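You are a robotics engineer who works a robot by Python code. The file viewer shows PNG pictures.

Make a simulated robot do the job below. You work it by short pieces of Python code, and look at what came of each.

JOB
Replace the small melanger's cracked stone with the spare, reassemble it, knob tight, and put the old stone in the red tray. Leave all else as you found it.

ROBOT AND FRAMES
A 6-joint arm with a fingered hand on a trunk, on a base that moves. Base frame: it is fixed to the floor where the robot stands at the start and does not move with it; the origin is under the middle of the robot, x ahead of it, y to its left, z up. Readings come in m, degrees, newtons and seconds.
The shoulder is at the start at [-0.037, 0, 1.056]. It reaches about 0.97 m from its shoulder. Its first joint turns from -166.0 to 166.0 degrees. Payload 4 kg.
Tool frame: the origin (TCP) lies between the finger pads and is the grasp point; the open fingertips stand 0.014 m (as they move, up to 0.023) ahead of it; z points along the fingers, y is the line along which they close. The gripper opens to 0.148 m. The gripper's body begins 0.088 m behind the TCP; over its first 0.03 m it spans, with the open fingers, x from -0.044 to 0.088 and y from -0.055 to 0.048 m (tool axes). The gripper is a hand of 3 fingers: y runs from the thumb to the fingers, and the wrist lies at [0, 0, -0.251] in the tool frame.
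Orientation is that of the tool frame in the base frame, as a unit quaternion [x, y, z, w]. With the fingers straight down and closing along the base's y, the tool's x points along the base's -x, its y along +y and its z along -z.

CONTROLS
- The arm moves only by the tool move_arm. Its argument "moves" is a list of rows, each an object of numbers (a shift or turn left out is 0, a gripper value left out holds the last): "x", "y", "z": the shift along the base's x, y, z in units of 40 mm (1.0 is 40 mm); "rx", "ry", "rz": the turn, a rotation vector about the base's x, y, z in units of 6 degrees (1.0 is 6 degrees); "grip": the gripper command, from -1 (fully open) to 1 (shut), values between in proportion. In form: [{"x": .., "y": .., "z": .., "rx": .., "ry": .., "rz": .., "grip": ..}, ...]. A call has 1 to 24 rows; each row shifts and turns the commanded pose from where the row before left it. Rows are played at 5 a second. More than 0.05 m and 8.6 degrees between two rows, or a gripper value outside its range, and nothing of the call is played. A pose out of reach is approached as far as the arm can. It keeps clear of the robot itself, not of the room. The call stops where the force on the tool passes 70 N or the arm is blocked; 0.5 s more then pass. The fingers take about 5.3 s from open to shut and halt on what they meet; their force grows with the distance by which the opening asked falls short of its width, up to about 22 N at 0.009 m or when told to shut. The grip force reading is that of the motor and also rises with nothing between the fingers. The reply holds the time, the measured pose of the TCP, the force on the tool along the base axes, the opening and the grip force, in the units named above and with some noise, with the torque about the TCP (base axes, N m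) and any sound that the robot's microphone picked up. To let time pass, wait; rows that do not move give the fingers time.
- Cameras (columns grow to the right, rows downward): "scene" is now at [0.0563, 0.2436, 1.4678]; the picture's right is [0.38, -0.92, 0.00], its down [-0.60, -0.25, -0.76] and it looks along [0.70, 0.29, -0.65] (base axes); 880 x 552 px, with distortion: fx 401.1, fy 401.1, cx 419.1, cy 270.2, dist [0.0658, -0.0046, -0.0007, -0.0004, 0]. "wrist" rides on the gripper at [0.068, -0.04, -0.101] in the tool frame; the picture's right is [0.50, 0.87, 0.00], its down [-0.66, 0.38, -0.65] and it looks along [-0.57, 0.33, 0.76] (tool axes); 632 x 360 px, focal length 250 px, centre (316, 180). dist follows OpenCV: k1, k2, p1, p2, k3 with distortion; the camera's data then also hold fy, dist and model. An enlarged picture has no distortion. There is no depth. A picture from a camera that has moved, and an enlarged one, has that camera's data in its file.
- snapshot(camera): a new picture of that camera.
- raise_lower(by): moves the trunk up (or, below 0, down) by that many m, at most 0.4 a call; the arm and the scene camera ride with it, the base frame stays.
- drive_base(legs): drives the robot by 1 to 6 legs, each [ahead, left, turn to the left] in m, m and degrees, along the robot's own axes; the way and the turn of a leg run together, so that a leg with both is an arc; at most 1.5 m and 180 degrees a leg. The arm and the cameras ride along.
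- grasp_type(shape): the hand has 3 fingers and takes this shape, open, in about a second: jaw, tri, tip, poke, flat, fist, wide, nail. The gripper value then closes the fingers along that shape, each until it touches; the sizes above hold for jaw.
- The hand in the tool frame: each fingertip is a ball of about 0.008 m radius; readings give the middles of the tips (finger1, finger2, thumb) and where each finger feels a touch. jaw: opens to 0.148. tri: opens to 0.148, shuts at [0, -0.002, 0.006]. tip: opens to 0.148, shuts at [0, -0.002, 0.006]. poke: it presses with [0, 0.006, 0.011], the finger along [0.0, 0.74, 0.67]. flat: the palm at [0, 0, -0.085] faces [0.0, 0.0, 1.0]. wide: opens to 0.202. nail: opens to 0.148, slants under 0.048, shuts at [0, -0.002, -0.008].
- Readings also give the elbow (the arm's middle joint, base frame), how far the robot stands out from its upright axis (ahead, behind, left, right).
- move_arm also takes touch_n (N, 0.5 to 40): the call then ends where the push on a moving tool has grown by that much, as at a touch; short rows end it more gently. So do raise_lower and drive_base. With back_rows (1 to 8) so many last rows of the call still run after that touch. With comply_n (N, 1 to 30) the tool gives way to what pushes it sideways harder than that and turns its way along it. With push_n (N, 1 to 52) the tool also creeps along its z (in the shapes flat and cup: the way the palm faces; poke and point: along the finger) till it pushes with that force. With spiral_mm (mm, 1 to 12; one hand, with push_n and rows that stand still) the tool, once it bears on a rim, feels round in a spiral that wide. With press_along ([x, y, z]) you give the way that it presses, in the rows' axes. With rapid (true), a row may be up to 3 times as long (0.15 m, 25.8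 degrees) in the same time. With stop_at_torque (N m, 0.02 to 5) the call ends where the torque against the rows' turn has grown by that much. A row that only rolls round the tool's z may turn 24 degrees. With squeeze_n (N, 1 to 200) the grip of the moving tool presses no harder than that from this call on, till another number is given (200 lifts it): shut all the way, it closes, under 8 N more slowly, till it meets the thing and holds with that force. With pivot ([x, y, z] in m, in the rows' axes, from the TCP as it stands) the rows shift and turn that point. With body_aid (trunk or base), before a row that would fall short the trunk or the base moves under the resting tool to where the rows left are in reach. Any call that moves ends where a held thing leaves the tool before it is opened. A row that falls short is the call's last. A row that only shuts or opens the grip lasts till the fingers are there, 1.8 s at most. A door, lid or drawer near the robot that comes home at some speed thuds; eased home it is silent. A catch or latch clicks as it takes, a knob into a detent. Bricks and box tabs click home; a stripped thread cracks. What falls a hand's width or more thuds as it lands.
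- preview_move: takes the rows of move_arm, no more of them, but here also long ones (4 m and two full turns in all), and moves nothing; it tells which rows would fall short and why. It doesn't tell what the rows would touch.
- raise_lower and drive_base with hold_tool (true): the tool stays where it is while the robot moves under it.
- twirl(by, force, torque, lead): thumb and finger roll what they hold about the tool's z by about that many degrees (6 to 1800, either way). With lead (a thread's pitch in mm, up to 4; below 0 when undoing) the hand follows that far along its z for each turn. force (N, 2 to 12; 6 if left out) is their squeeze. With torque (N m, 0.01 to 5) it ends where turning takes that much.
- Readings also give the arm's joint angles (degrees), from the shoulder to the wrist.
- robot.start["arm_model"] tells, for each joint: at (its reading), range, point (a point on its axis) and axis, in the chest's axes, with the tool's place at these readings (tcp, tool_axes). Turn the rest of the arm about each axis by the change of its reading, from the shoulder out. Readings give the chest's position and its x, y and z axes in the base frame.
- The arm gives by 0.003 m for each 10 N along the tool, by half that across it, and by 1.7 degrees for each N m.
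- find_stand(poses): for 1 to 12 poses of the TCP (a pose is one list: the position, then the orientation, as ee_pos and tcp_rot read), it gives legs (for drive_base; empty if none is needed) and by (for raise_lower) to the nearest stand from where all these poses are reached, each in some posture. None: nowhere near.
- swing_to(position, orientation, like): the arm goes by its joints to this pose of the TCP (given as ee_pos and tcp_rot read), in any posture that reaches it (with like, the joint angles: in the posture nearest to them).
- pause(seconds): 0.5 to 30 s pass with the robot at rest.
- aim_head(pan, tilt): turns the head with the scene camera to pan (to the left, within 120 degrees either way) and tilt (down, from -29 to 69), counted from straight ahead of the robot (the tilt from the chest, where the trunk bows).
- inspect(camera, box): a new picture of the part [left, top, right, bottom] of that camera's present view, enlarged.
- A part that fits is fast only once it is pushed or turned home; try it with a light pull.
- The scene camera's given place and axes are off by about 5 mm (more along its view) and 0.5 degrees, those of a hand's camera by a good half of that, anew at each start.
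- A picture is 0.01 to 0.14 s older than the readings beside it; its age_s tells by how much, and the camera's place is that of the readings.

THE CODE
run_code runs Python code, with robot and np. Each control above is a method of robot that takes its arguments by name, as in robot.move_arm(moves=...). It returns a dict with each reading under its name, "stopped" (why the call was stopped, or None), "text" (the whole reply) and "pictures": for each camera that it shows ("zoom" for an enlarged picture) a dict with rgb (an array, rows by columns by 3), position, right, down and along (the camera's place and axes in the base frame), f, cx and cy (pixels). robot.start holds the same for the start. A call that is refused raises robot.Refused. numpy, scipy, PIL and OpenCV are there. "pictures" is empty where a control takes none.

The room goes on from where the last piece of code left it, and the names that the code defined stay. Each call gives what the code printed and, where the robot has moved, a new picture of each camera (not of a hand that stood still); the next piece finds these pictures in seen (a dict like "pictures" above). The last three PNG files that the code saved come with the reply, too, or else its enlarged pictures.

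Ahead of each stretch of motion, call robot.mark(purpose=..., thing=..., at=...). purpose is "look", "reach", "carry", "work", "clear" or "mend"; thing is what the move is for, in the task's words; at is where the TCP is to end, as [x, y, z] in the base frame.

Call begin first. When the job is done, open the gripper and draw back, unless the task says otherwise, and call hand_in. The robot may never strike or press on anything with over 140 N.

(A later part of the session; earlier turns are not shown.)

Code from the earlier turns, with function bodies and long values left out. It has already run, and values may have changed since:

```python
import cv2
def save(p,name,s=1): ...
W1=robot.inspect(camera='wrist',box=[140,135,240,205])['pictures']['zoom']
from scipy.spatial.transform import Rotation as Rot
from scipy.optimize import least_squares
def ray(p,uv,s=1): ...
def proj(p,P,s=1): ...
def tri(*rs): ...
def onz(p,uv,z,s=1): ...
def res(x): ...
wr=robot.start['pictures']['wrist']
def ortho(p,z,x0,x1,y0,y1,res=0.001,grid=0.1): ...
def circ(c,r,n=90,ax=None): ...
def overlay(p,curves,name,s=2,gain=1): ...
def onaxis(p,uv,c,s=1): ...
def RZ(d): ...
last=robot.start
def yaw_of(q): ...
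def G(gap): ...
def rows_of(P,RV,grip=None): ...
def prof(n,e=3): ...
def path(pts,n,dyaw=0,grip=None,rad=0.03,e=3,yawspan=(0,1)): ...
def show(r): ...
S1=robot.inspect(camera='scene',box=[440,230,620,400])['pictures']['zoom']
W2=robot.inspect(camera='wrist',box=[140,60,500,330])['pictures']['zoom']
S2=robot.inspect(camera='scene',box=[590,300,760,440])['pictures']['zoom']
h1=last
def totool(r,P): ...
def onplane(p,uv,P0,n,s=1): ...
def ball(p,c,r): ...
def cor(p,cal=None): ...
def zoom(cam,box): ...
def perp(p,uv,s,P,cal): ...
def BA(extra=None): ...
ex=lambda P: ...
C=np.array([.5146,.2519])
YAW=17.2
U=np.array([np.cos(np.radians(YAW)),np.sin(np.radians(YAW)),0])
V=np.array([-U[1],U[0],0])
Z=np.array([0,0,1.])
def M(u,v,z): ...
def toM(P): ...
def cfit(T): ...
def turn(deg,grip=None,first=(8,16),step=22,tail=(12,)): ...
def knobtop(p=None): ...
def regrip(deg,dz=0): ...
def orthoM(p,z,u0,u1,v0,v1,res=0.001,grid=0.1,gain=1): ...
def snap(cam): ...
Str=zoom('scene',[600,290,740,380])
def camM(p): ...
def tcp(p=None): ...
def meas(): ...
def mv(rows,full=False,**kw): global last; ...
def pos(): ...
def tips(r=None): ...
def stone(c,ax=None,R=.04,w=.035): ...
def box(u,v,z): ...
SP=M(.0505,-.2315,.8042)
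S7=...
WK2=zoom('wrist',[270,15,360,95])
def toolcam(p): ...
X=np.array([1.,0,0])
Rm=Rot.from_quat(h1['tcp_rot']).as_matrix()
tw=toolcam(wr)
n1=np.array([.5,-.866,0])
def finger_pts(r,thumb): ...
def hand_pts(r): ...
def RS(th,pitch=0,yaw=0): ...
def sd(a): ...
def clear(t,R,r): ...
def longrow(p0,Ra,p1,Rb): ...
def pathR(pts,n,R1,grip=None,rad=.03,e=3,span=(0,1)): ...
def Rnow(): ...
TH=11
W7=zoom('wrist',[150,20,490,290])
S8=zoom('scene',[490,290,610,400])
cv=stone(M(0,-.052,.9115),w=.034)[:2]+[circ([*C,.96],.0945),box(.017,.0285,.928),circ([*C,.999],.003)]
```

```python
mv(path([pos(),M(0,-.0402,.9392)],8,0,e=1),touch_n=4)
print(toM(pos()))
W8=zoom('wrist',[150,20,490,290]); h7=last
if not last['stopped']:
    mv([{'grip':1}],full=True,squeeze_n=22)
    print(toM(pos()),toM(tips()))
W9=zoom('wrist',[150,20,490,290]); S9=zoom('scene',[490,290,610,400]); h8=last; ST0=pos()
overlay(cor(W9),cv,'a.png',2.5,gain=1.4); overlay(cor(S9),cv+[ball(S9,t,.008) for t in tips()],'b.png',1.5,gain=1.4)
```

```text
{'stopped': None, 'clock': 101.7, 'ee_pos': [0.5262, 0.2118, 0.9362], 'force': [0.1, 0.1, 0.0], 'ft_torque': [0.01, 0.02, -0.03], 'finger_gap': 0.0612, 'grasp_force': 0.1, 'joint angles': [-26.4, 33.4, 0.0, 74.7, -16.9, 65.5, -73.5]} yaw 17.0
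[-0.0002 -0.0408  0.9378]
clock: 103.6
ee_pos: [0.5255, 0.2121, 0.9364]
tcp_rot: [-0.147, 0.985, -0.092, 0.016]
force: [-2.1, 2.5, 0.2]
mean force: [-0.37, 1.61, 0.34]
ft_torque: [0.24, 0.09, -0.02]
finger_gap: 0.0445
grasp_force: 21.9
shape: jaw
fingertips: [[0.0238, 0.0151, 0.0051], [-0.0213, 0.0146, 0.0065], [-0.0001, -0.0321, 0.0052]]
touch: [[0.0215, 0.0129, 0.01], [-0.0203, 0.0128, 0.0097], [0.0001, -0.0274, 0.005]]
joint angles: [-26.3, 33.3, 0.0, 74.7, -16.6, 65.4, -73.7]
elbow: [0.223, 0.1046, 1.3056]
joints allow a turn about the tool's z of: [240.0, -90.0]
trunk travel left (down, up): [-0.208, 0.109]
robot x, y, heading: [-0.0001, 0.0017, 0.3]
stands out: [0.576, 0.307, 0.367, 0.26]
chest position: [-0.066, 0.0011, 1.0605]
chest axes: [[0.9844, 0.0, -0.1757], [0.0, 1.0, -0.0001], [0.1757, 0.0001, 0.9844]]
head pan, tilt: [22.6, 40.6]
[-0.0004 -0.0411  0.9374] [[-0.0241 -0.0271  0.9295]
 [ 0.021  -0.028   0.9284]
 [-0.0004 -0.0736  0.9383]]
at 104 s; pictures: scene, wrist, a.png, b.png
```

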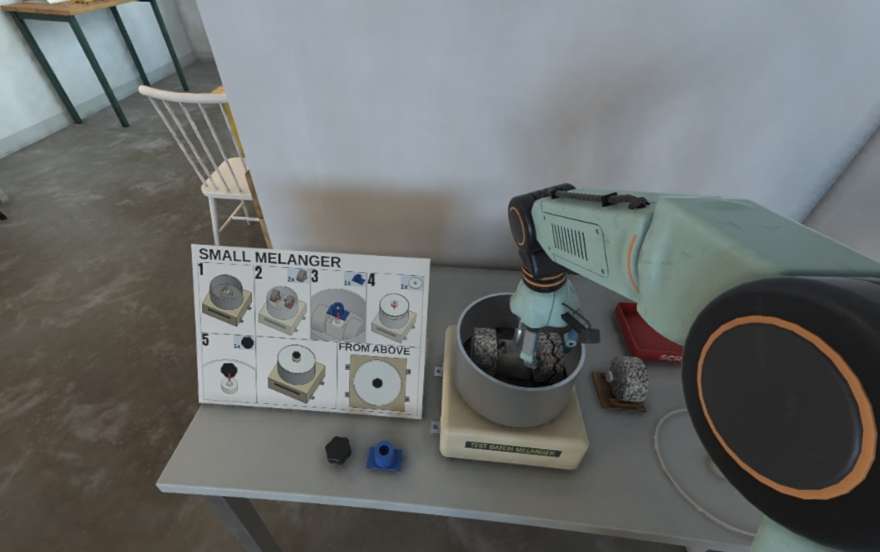

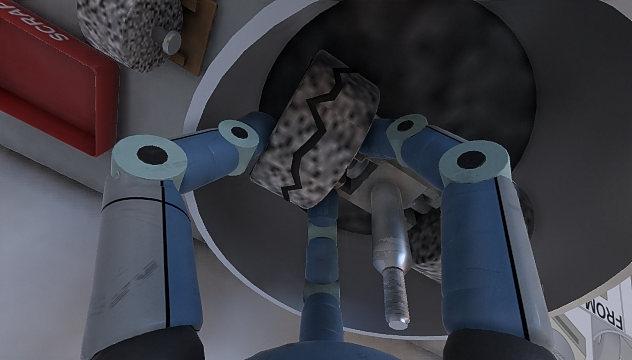

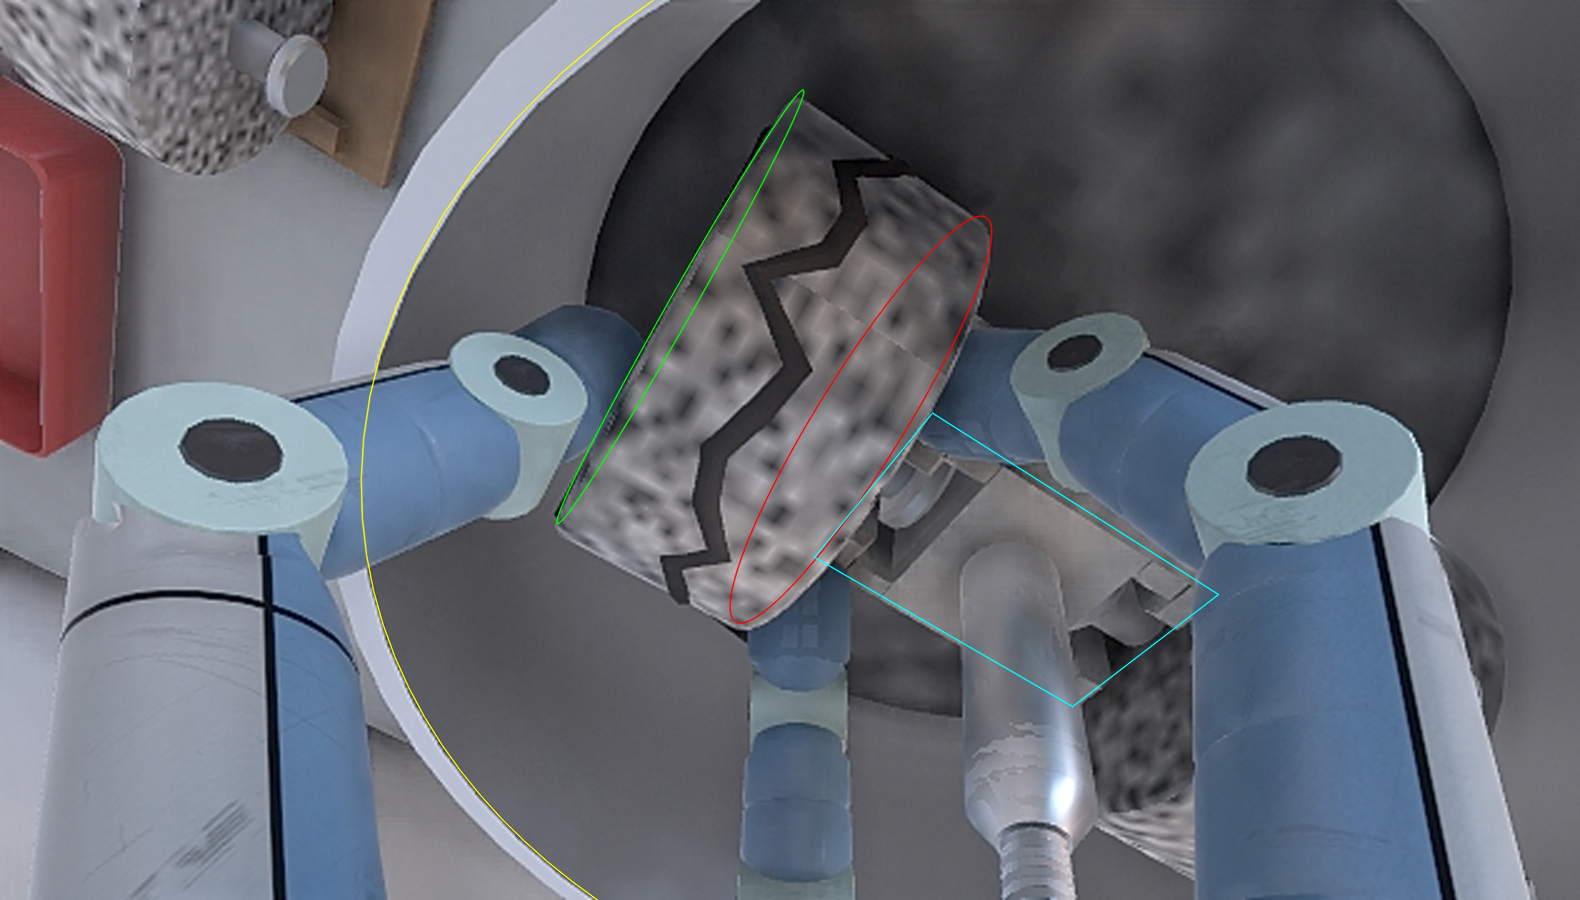

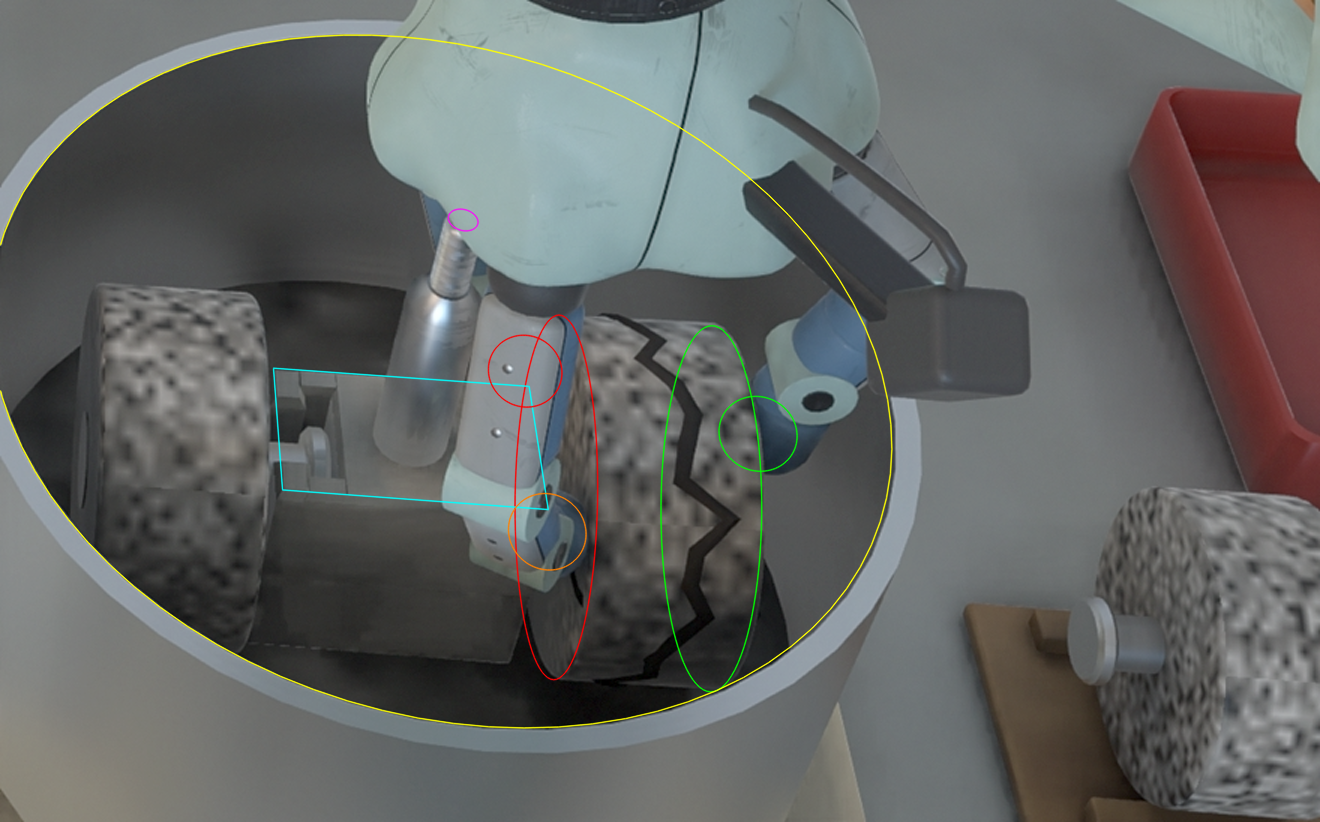

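```python
TR=M(.19,-.35,.803)
robot.mark(purpose='carry',thing='cracked stone',at=(TR+[-.012,.006,.025]).tolist())
mv([{'z':d/.04} for d in (.0015,.0025,.003,.004,.004,.003)],full=True)
print(toM(pos()),toM(tips()))
W10=zoom('wrist',[150,20,490,290]); S10=zoom('scene',[490,290,610,400])
cv2_=stone(M(0,-.052,.9115+.018),w=.034)[:2]+cv[2:]
overlay(cor(W10),cv2_,'a.png',2.5,gain=1.4); overlay(cor(S10),cv2_,'b.png',1.5,gain=1.4)
```

```text
clock: 105.1
ee_pos: [0.5266, 0.2122, 0.9487]
tcp_rot: [-0.148, 0.985, -0.092, 0.012]
force: [-2.5, 5.6, -16.3]
ft_torque: [0.24, 0.08, -0.02]
finger_gap: 0.0391
grasp_force: 21.9
shape: jaw
fingertips: [[0.0064, 0.0156, 0.001], [-0.0072, 0.0154, 0.0013], [0.0002, -0.0315, 0.0052]]
touch: [[0.0067, 0.0097, 0.0062], [-0.0073, 0.0098, 0.0055], [-0.0003, -0.0258, 0.0053]]
joint angles: [-26.4, 32.7, 0.0, 73.6, -16.2, 67.3, -74.3]
elbow: [0.2228, 0.104, 1.3109]
joints allow a turn about the tool's z of: [240.0, -90.0]
trunk travel left (down, up): [-0.208, 0.109]
robot x, y, heading: [-0.0001, 0.0017, 0.3]
stands out: [0.573, 0.306, 0.368, 0.26]
chest position: [-0.0642, 0.0018, 1.0616]
chest axes: [[0.9843, -0.0001, -0.1766], [-0.0001, 1.0, -0.0009], [0.1766, 0.0009, 0.9843]]
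head pan, tilt: [22.6, 40.6]
[-0.0003 -0.041   0.953 ] [[-0.0067 -0.0259  0.9491]
 [ 0.0069 -0.0261  0.9488]
 [-0.0006 -0.0729  0.9537]]
at 105 s; pictures: scene, wrist, a.png, b.png
```

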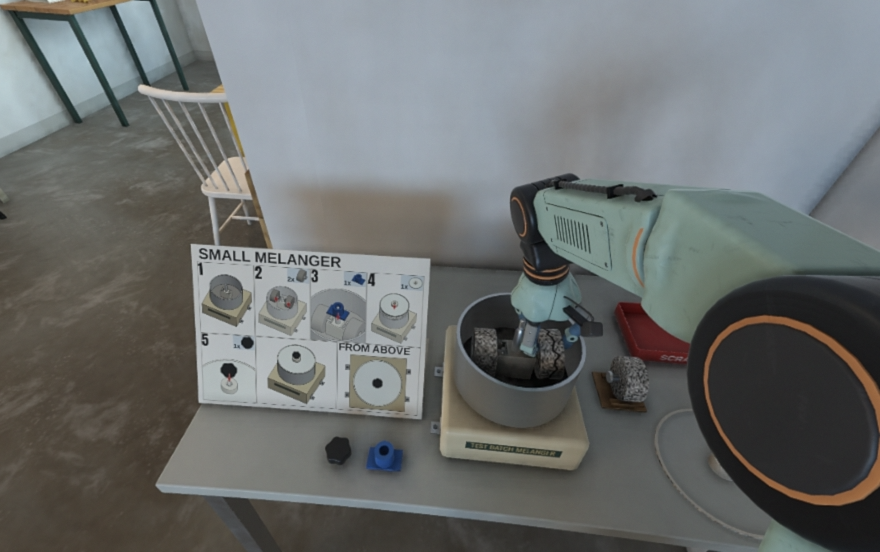

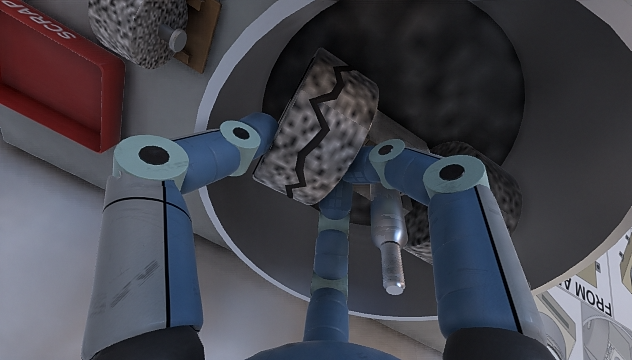

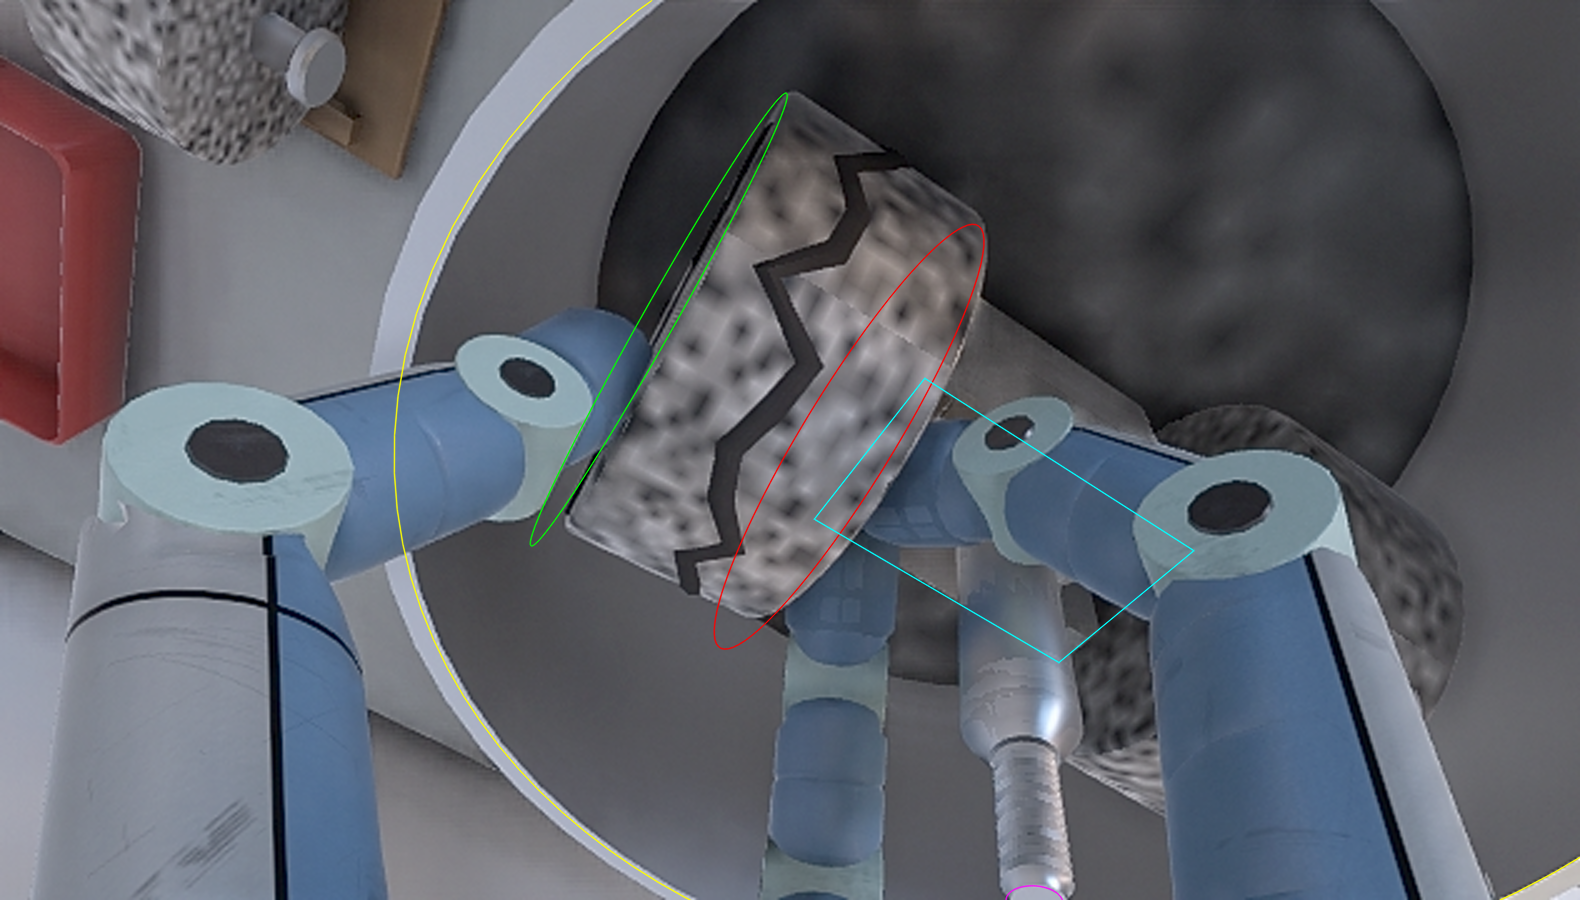

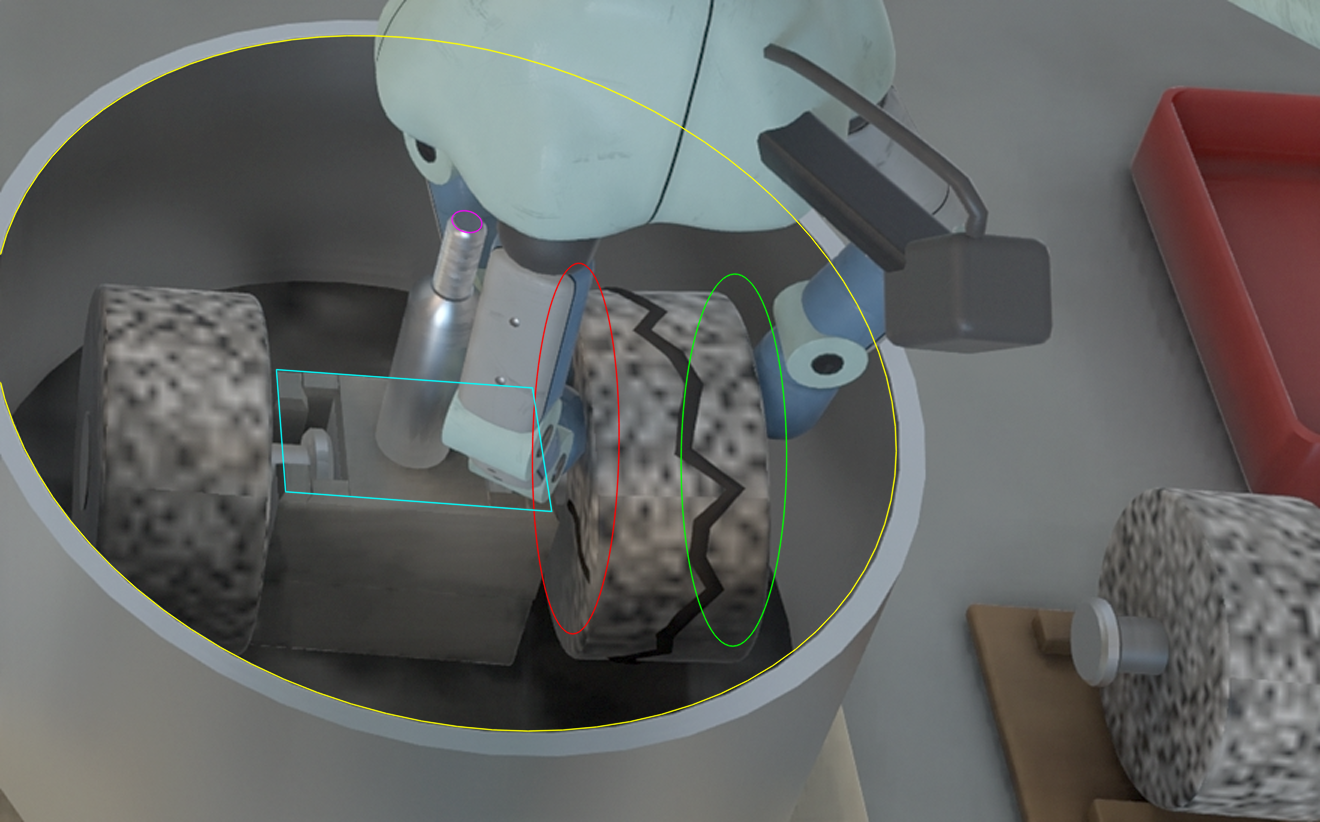

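```python
F0s=[(740,521),(677,482),(705,414),(637,360),(668,342),(712,620)]; F0w=[(786,186),(835,264),(750,324),(768,425),(712,428),(855,110)]
F1s=[(745,489),(675,453),(703,382),(634,331),(666,312),(723,589)]; F1w=[(754,266),(823,367),(716,441),(744,553),(674,552),(834,157)]
SC=M(0,-.052,.9115)
def oncyl(p,uv,s,c,ax,R=.0403):
    o,d=ray(p,uv,s); e=o-c; e2=e-ax*(e@ax); d2=d-ax*(d@ax); a=d2@d2;b=e2@d2;cc=e2@e2-R*R
    return o+d*(-b-np.sqrt(max(b*b-a*cc,0)))/a
FS=np.array([oncyl(cor(S8),a,1.5,SC,V) for a in F0s])-SC
FW=np.array([oncyl(cor(W7),a,2.5,SC+.0013*V,V) for a in F0w])-SC-.0013*V
print(toM(FS+SC),toM(FW+SC))
def fitpose(obs,c0):
    def fun(x):
        R=Rot.from_rotvec(x[3:6]); o=[]
        for i,(p,s,F,uv) in enumerate(obs):
            o.append(((proj(cor(p),x[:3]+(x[6:9] if p['cam']=='w' else 0)+R.apply(F),s)-uv)/2).ravel())
        return np.concatenate(o+[x[6:9]/.001])
    f=least_squares(fun,np.r_[c0,np.zeros(6)]); w=np.degrees(f.x[3:6]); print('c',toM(f.x[:3]),'rot uvz',w@U,w@V,w[2],'woff',f.x[6:9],'rms',f.fun.std()); return f.x
fitpose([(S10,1.5,FS,F1s),(W10,2.5,FW,F1w)],SC)
```

```text
[[-0.0269 -0.0646  0.9415]
 [-0.0212 -0.0515  0.9458]
 [-0.0068 -0.0585  0.9512]
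 [ 0.0069 -0.0462  0.9512]
 [ 0.0145 -0.0544  0.9491]
 [-0.0387 -0.061   0.9227]] [[-0.0266 -0.0634  0.9418]
 [-0.0216 -0.0504  0.9455]
 [-0.0073 -0.0573  0.9511]
 [ 0.0073 -0.0454  0.9511]
 [ 0.0152 -0.0534  0.9488]
 [-0.0385 -0.06    0.9233]]
c [ 0.0001 -0.0521  0.9211] rot uvz -4.999552384152265 0.6374012443030741 0.011526354459117805 woff [-0.0002  0.0003 -0.0002] rms 0.5369045259255015
at 105 s; pictures: none, as the robot has not moved
```

```python
def step(du=0,dv=0,dz=0,ru=0,rv=0,rz=0,n=1,grip=None):
    return rows_of([(du*U+dv*V+dz*Z)/n]*n,[(ru*U+rv*V+rz*Z)/n]*n,grip)
def ft():
    F=np.array(last.get('mean force',last['force']));T=np.array(last['ft_torque']); print('F uvz',np.round([F@U,F@V,F[2]],1),'T uvz',np.round([T@U,T@V,T[2]],2),'tcp',toM(meas()),'tips',last['fingertips'])
robot.mark(purpose='work',thing='cracked stone',at=M(0,-.043,.953).tolist())
mv(step(dv=-.0016,dz=-.001,ru=4.8,n=3)); ft()
W11=zoom('wrist',[150,20,490,290]); S11=zoom('scene',[490,290,610,400])
def track(p0,uv0,p1,s,w=22,sr=70):
    g0,g1=[cv2.resize(np.asarray(p['rgb']).astype(np.float32).mean(2),None,fx=s,fy=s,interpolation=cv2.INTER_CUBIC) for p in(p0,p1)]; out=[];sc_=[]
    for u,v in np.round(uv0).astype(int):
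        T=g0[v-w:v+w+1,u-w:u+w+1]; a,b=max(0,v-w-sr),max(0,u-w-sr)
        m=cv2.matchTemplate(g1[a:v+w+sr+1,b:u+w+sr+1],T,cv2.TM_CCOEFF_NORMED); _,mx,_,l=cv2.minMaxLoc(m); out.append((b+l[0]+w,a+l[1]+w)); sc_.append(round(mx,2))
    print(sc_); return out
F2s=track(S10,F1s,S11,1.5); F2w=track(W10,F1w,W11,2.5,w=28)
fitpose([(S11,1.5,FS,F2s),(W11,2.5,FW,F2w)],SC)
save(S11,'a.png',1.5)
```

```text
{'stopped': None, 'clock': 106.0, 'ee_pos': [0.5273, 0.2109, 0.9537], 'force': [0.2, 3.8, -4.7], 'ft_torque': [0.2, 0.07, -0.05], 'finger_gap': 0.0391, 'grasp_force': 22.0, 'joint angles': [-24.3, 31.8, 0.0, 73.7, -10.9, 66.4, -78.6]} yaw 17.0
F uvz [ 1.3  3.6 -4.7] T uvz [ 0.21  0.01 -0.05] tcp [ 0.0005 -0.0431  0.9528] tips [[0.007, 0.0149, 0.0005], [-0.0072, 0.0154, 0.0013], [0.0002, -0.0315, 0.0052]]
[0.98, 0.99, 0.99, 0.99, 0.96, 0.98]
[0.99, 0.99, 0.99, 0.99, 0.99, 0.98]
c [ 0.0011 -0.0531  0.9242] rot uvz -1.083980294229273 0.675299484315003 -0.1529812044395236 woff [-0.     -0.0001  0.    ] rms 0.5361547632835372
at 106 s; pictures: scene, wrist, a.png
```

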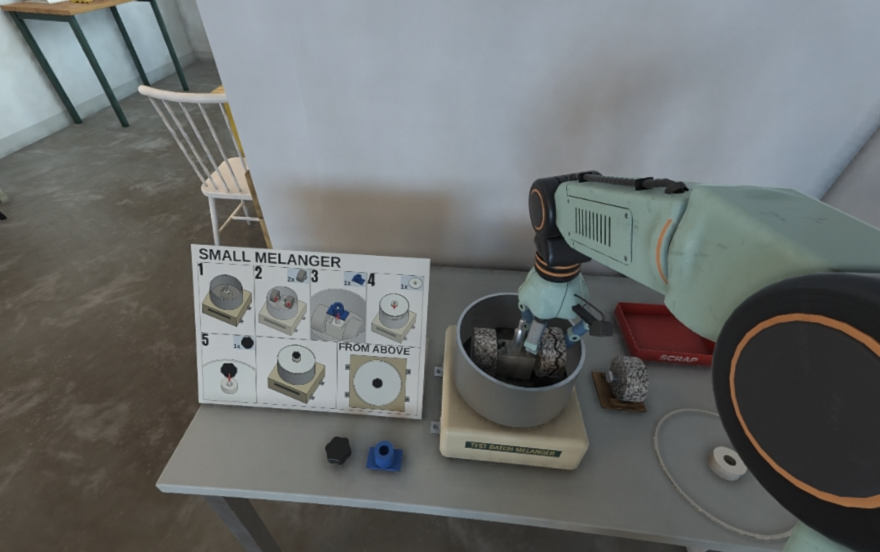

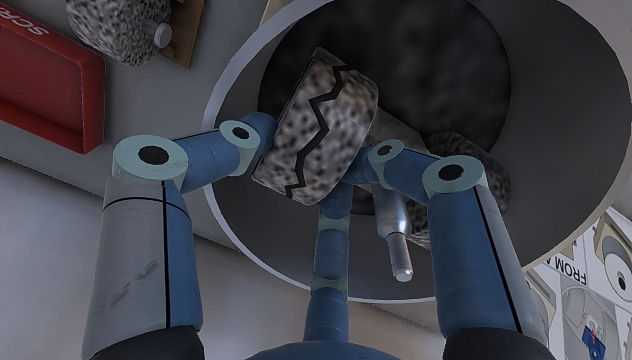

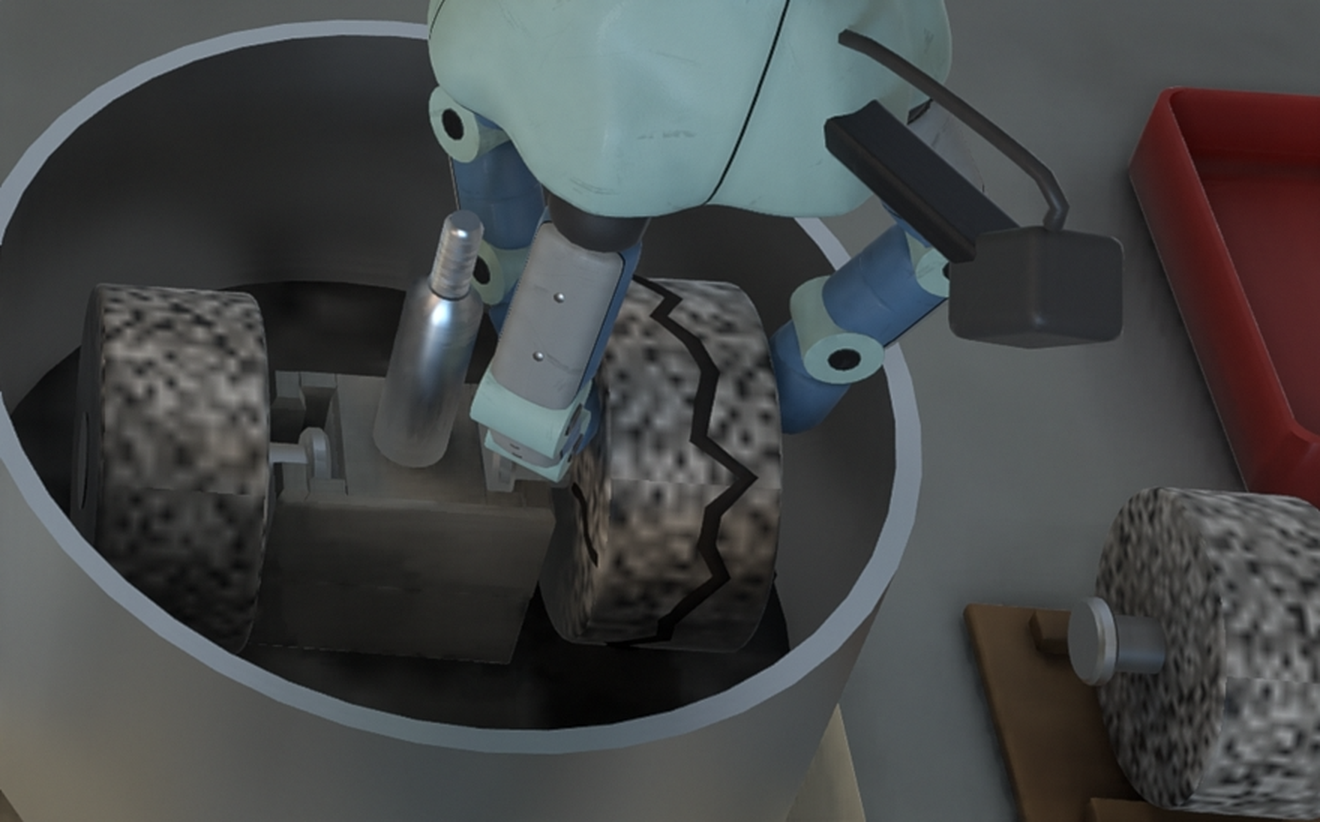

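```python
robot.mark(purpose='carry',thing='cracked stone',at=(TR+[-.012,.006,.025]).tolist())
mv(step(du=-.0004,dv=.0012,dz=.002,ru=.3)+step(dz=.018,n=4),touch_n=6); ft()
W12=zoom('wrist',[150,20,490,290]); F3w=track(W11,F2w,W12,2.5,w=28); print(np.array(F3w)-F2w)
if not last['stopped'] and np.abs(np.array(F3w)-F2w).max()<25:
    mv([{'z':d/.04} for d in (.006,.01,.014,.016,.016,.012,.006)]); ft()
W13=zoom('wrist',[150,20,490,290]); F4w=track(W11,F2w,W13,2.5,w=28); print(np.array(F4w)-F2w)
S13=zoom('scene',[500,250,640,380]); save(S13,'a.png',1.5); save(W13,'b.png',2)
fitpose([(W13,2.5,FW,F4w)],pos()-.028*Z)
```

```text
{'stopped': None, 'clock': 107.4, 'ee_pos': [0.5271, 0.211, 0.9744], 'force': [-0.1, -1.6, -4.7], 'ft_torque': [0.04, 0.01, 0.04], 'finger_gap': 0.0397, 'grasp_force': 22.3, 'joint angles': [-24.5, 30.7, 0.0, 72.1, -10.6, 69.1, -79.0]} yaw 17.1
F uvz [-0.6 -1.5 -4.7] T uvz [ 0.04 -0.    0.04] tcp [-0.0001 -0.0424  0.9746] tips [[0.0062, 0.0147, -0.0002], [-0.0069, 0.0137, 0.0015], [0.0002, -0.0315, 0.0052]]
[0.98, 0.99, 0.99, 0.99, 0.98, 0.96]
[[-3 -1]
 [-2 -2]
 [-2 -1]
 [-1  0]
 [-1  0]
 [-4 -2]]
{'stopped': None, 'clock': 109.2, 'ee_pos': [0.528, 0.212, 1.0558], 'force': [-0.2, 0.2, -5.3], 'ft_torque': [0.05, 0.02, -0.01], 'finger_gap': 0.0397, 'grasp_force': 21.5, 'joint angles': [-25.1, 28.2, 0.0, 63.1, -10.1, 80.5, -80.5]} yaw 16.9
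F uvz [-0.1  0.3 -5.3] T uvz [ 0.05  0.   -0.01] tcp [ 0.0006 -0.0421  1.0551] tips [[0.0062, 0.0147, -0.0002], [-0.0069, 0.0137, 0.0015], [0.0002, -0.0315, 0.0052]]
[0.98, 0.99, 0.99, 0.99, 0.96, 0.91]
[[-3 -1]
 [-2 -2]
 [-2 -1]
 [-1  0]
 [-1  0]
 [-4 -2]]
c [ 0.0004 -0.0522  1.0269] rot uvz -0.9011744210073441 0.35957921289083455 0.2968481732360471 woff [ 0.  0. -0.] rms 0.5558856597139944
at 109 s; pictures: scene, wrist, a.png, b.png
```

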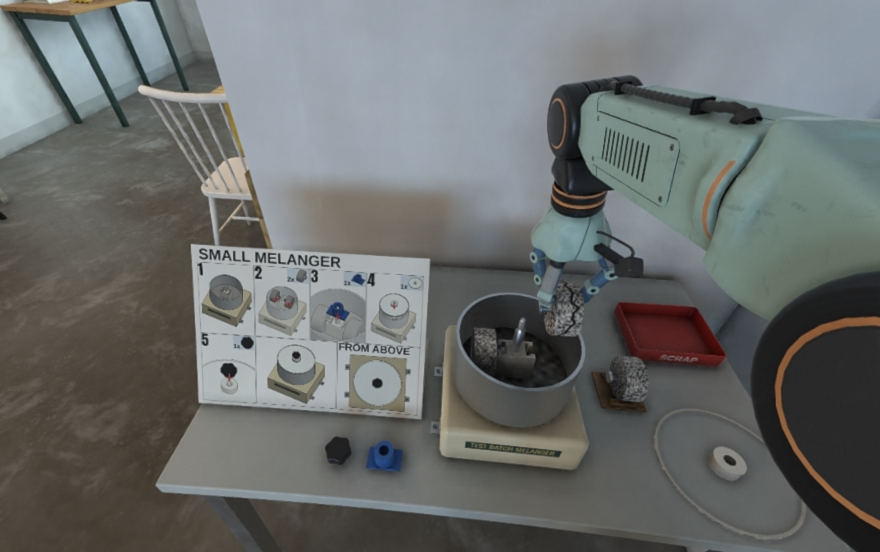

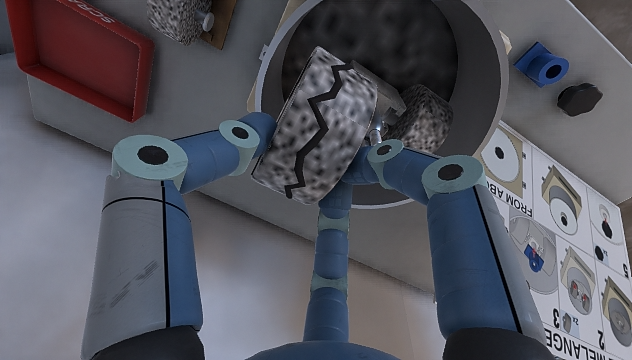

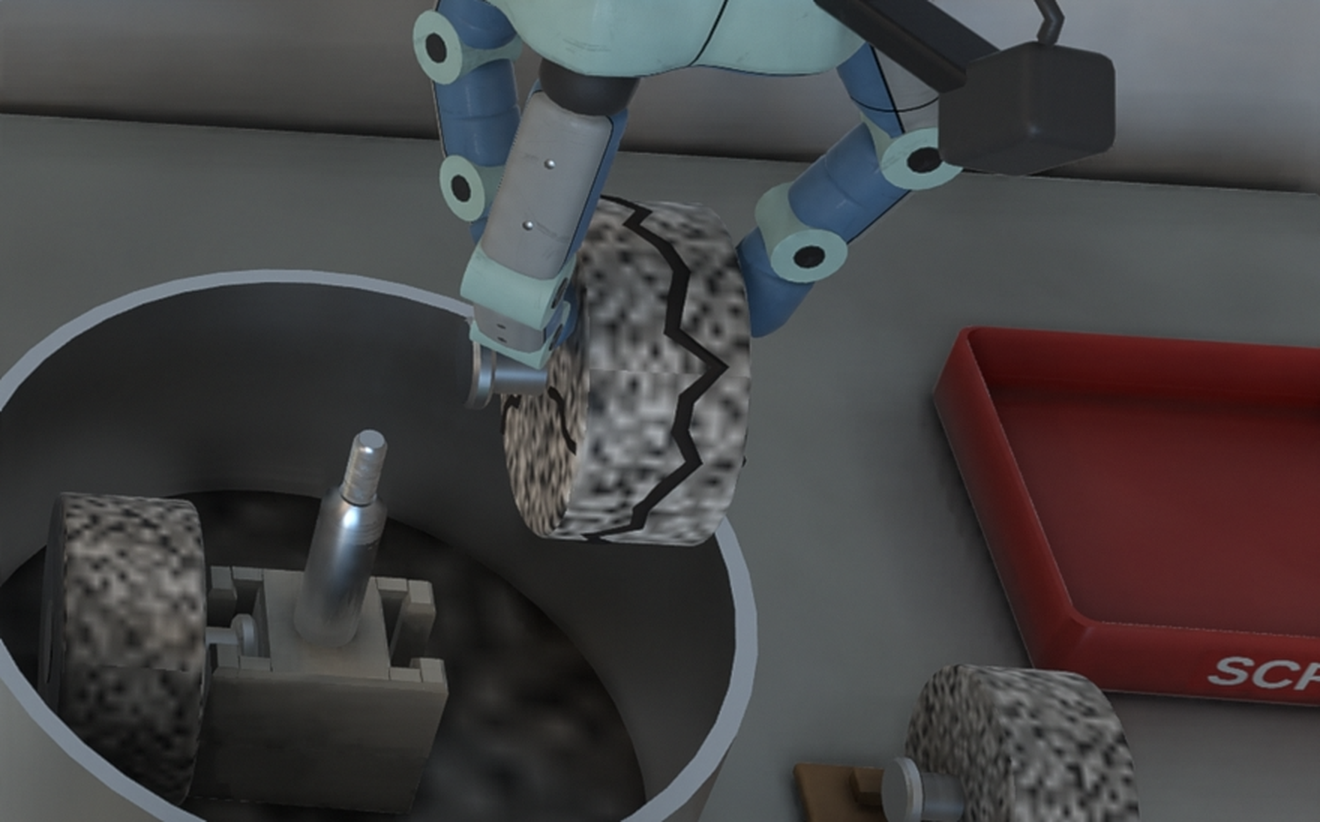

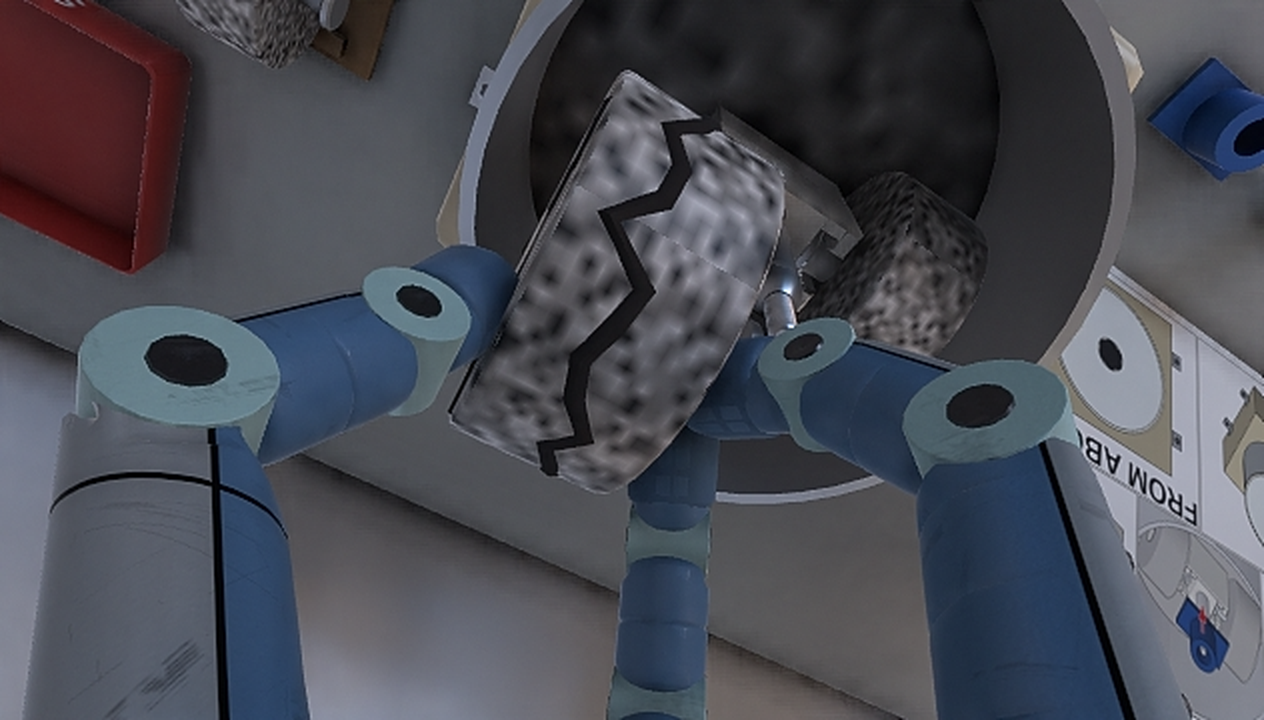

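```python
Sslot=zoom('scene',[480,310,570,380])
for a,b in [((478,22),(132,272)),((620,385),(152,68))]: print(toM(tri(ray(cor(S2),a,2),ray(cor(W13),b,2))[0]))
print('spare head',toM(tri(ray(cor(S2),(388,604),2),ray(cor(W1),(738,473),2),ray(cor(W9),(304,80),2.5),ray(cor(W7),(380,63),2.5))[0]))
orthoM(Str,.762,.1,.32,-.5,-.25,res=.0004,grid=.02).save('a.png')
Rh=Rnow(); off=pos()-M(.0004,-.0522,1.0269)
for pitch in (18,22,26):
    Q=Rot.from_rotvec(-np.radians(pitch)*V)*Rot.from_rotvec(np.radians(.9)*U)
    t=M(.195,-.357,.803)+Q.apply(off)
    rows=pathR([pos(),M(.06,-.2,1.05),t+[0,0,.11],t+[0,0,.012]],20,Q*Rh,rad=.08,e=4,span=(0,.8))
    print(pitch,robot.preview_move(moves=rows+[{'z':-.5}])['text'])
```

```text
[ 0.2464 -0.2673  0.8136]
[ 0.126  -0.274   0.8022]
spare head [ 0.0504 -0.1955  0.8043]
18 would fall short: row 13, 14, 15, 16 (row 13: the arm is stretched; short by 0.022 m and 1.0 degrees; no clear posture reaches the last pose from here; it does with the base 0.1 m ahead and 0.0 to the left; it does with the tool turned by [8.0, -29.0, 2.0] degrees about the base axes; with body_aid the robot looks for a place from which the rows are in reach)
fingertips at the last pose, as now bent (base frame): [[0.785, -0.014, 0.819], [0.798, -0.01, 0.822], [0.805, -0.055, 0.82]]
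22 would fall short: row 15, 16 (row 15: the arm is stretched; short by 0.028 m and 1.0 degrees; the last pose is in reach with the trunk moved by 0.1 m; with body_aid the robot looks for a place from which the rows are in reach)
fingertips at the last pose, as now bent (base frame): [[0.783, -0.014, 0.818], [0.796, -0.011, 0.822], [0.803, -0.056, 0.819]]
26 every row is in reach
fingertips at the last pose, as now bent (base frame): [[0.782, -0.015, 0.816], [0.795, -0.011, 0.822], [0.802, -0.056, 0.818]]
at 109 s; pictures: scene, wrist, a.png
```

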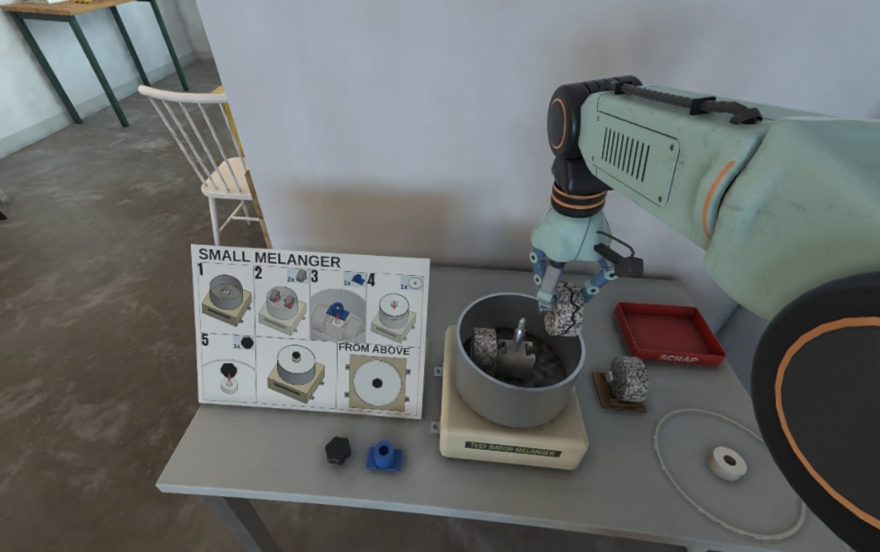

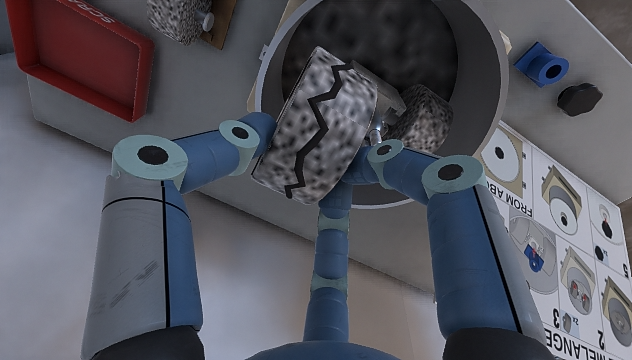

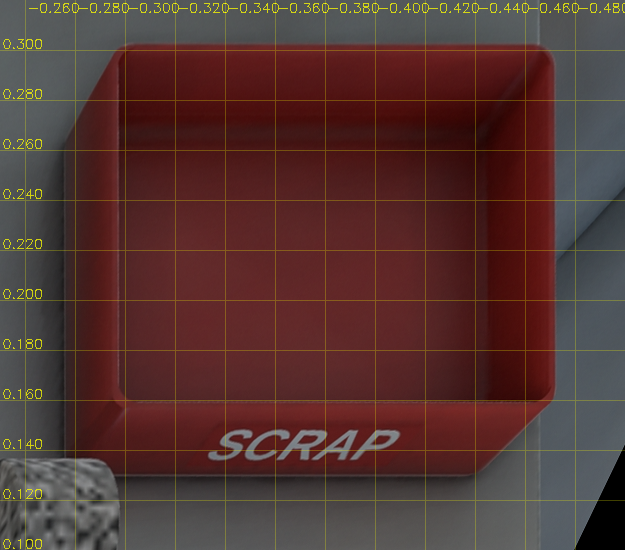

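```python
Q=Rot.from_rotvec(-np.radians(28)*V)*Rot.from_rotvec(np.radians(.9)*U)
t=M(.195,-.357,.803)+Q.apply(off)
robot.mark(purpose='carry',thing='cracked stone',at=t.tolist())
rows=pathR([pos(),M(.06,-.2,1.05),t+[0,0,.1],t+[0,0,.012]],21,Q*Rh,rad=.08,e=4,span=(0,.8))
mv(rows); ft()
W14=zoom('wrist',[150,20,490,290]); F5w=track(W13,F4w,W14,2.5,w=28,sr=120); print(np.array(F5w)-F4w)
x=fitpose([(W14,2.5,FW,F5w)],pos()-.028*Z)
if not last['stopped']:
    mv([{'z':-.003/.04}]*2+[{'z':-.0015/.04}]*9,touch_n=4.5); ft()
save(zoom('scene',[600,280,740,390]),'a.png',1.5)
```

```text
{'stopped': None, 'clock': 113.8, 'ee_pos': [0.7914, -0.0264, 0.8388], 'force': [-0.8, 0.3, -5.8], 'ft_torque': [0.03, 0.07, 0.0], 'finger_gap': 0.0397, 'grasp_force': 22.2, 'joint angles': [3.4, 63.3, 0.0, 34.1, 7.8, 44.8, -113.4]} yaw 17.2
F uvz [-0.7  0.5 -5.8] T uvz [0.05 0.06 0.  ] tcp [ 0.1823 -0.3478  0.8385] tips [[0.0062, 0.0147, -0.0002], [-0.0063, 0.0144, 0.0005], [-0.0007, -0.0319, 0.0051]]
[0.99, 0.99, 0.99, 0.98, 0.94, 0.89]
[[-2  5]
 [-2  6]
 [-3  5]
 [-3  0]
 [-1 -1]
 [ 2 -2]]
c [ 0.1945 -0.3576  0.8132] rot uvz -0.2656646281143539 -24.841726696910737 0.38577218912305145 woff [-0. -0.  0.] rms 0.5268093733834247
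{'stopped': "stopped in row 8: the force on the tool changed by as much as was asked; the commanded pose now lies on the row's line, as far along as the tool got", 'clock': 116.0, 'ee_pos': [0.7921, -0.0258, 0.8294], 'force': [-0.8, -0.6, -1.9], 'ft_torque': [0.01, 0.05, 0.04], 'finger_gap': 0.0393, 'grasp_force': 22.4, 'joint angles': [3.4, 64.2, 0.0, 33.7, 7.8, 44.2, -113.5]} yaw 17.2
F uvz [-0.9 -0.3 -1.9] T uvz [0.02 0.04 0.04] tcp [ 0.1822 -0.3477  0.829 ] tips [[0.0062, 0.0147, -0.0002], [-0.0063, 0.0144, 0.0005], [-0.0007, -0.0319, 0.0051]]
at 116 s; pictures: scene, wrist, a.png
```

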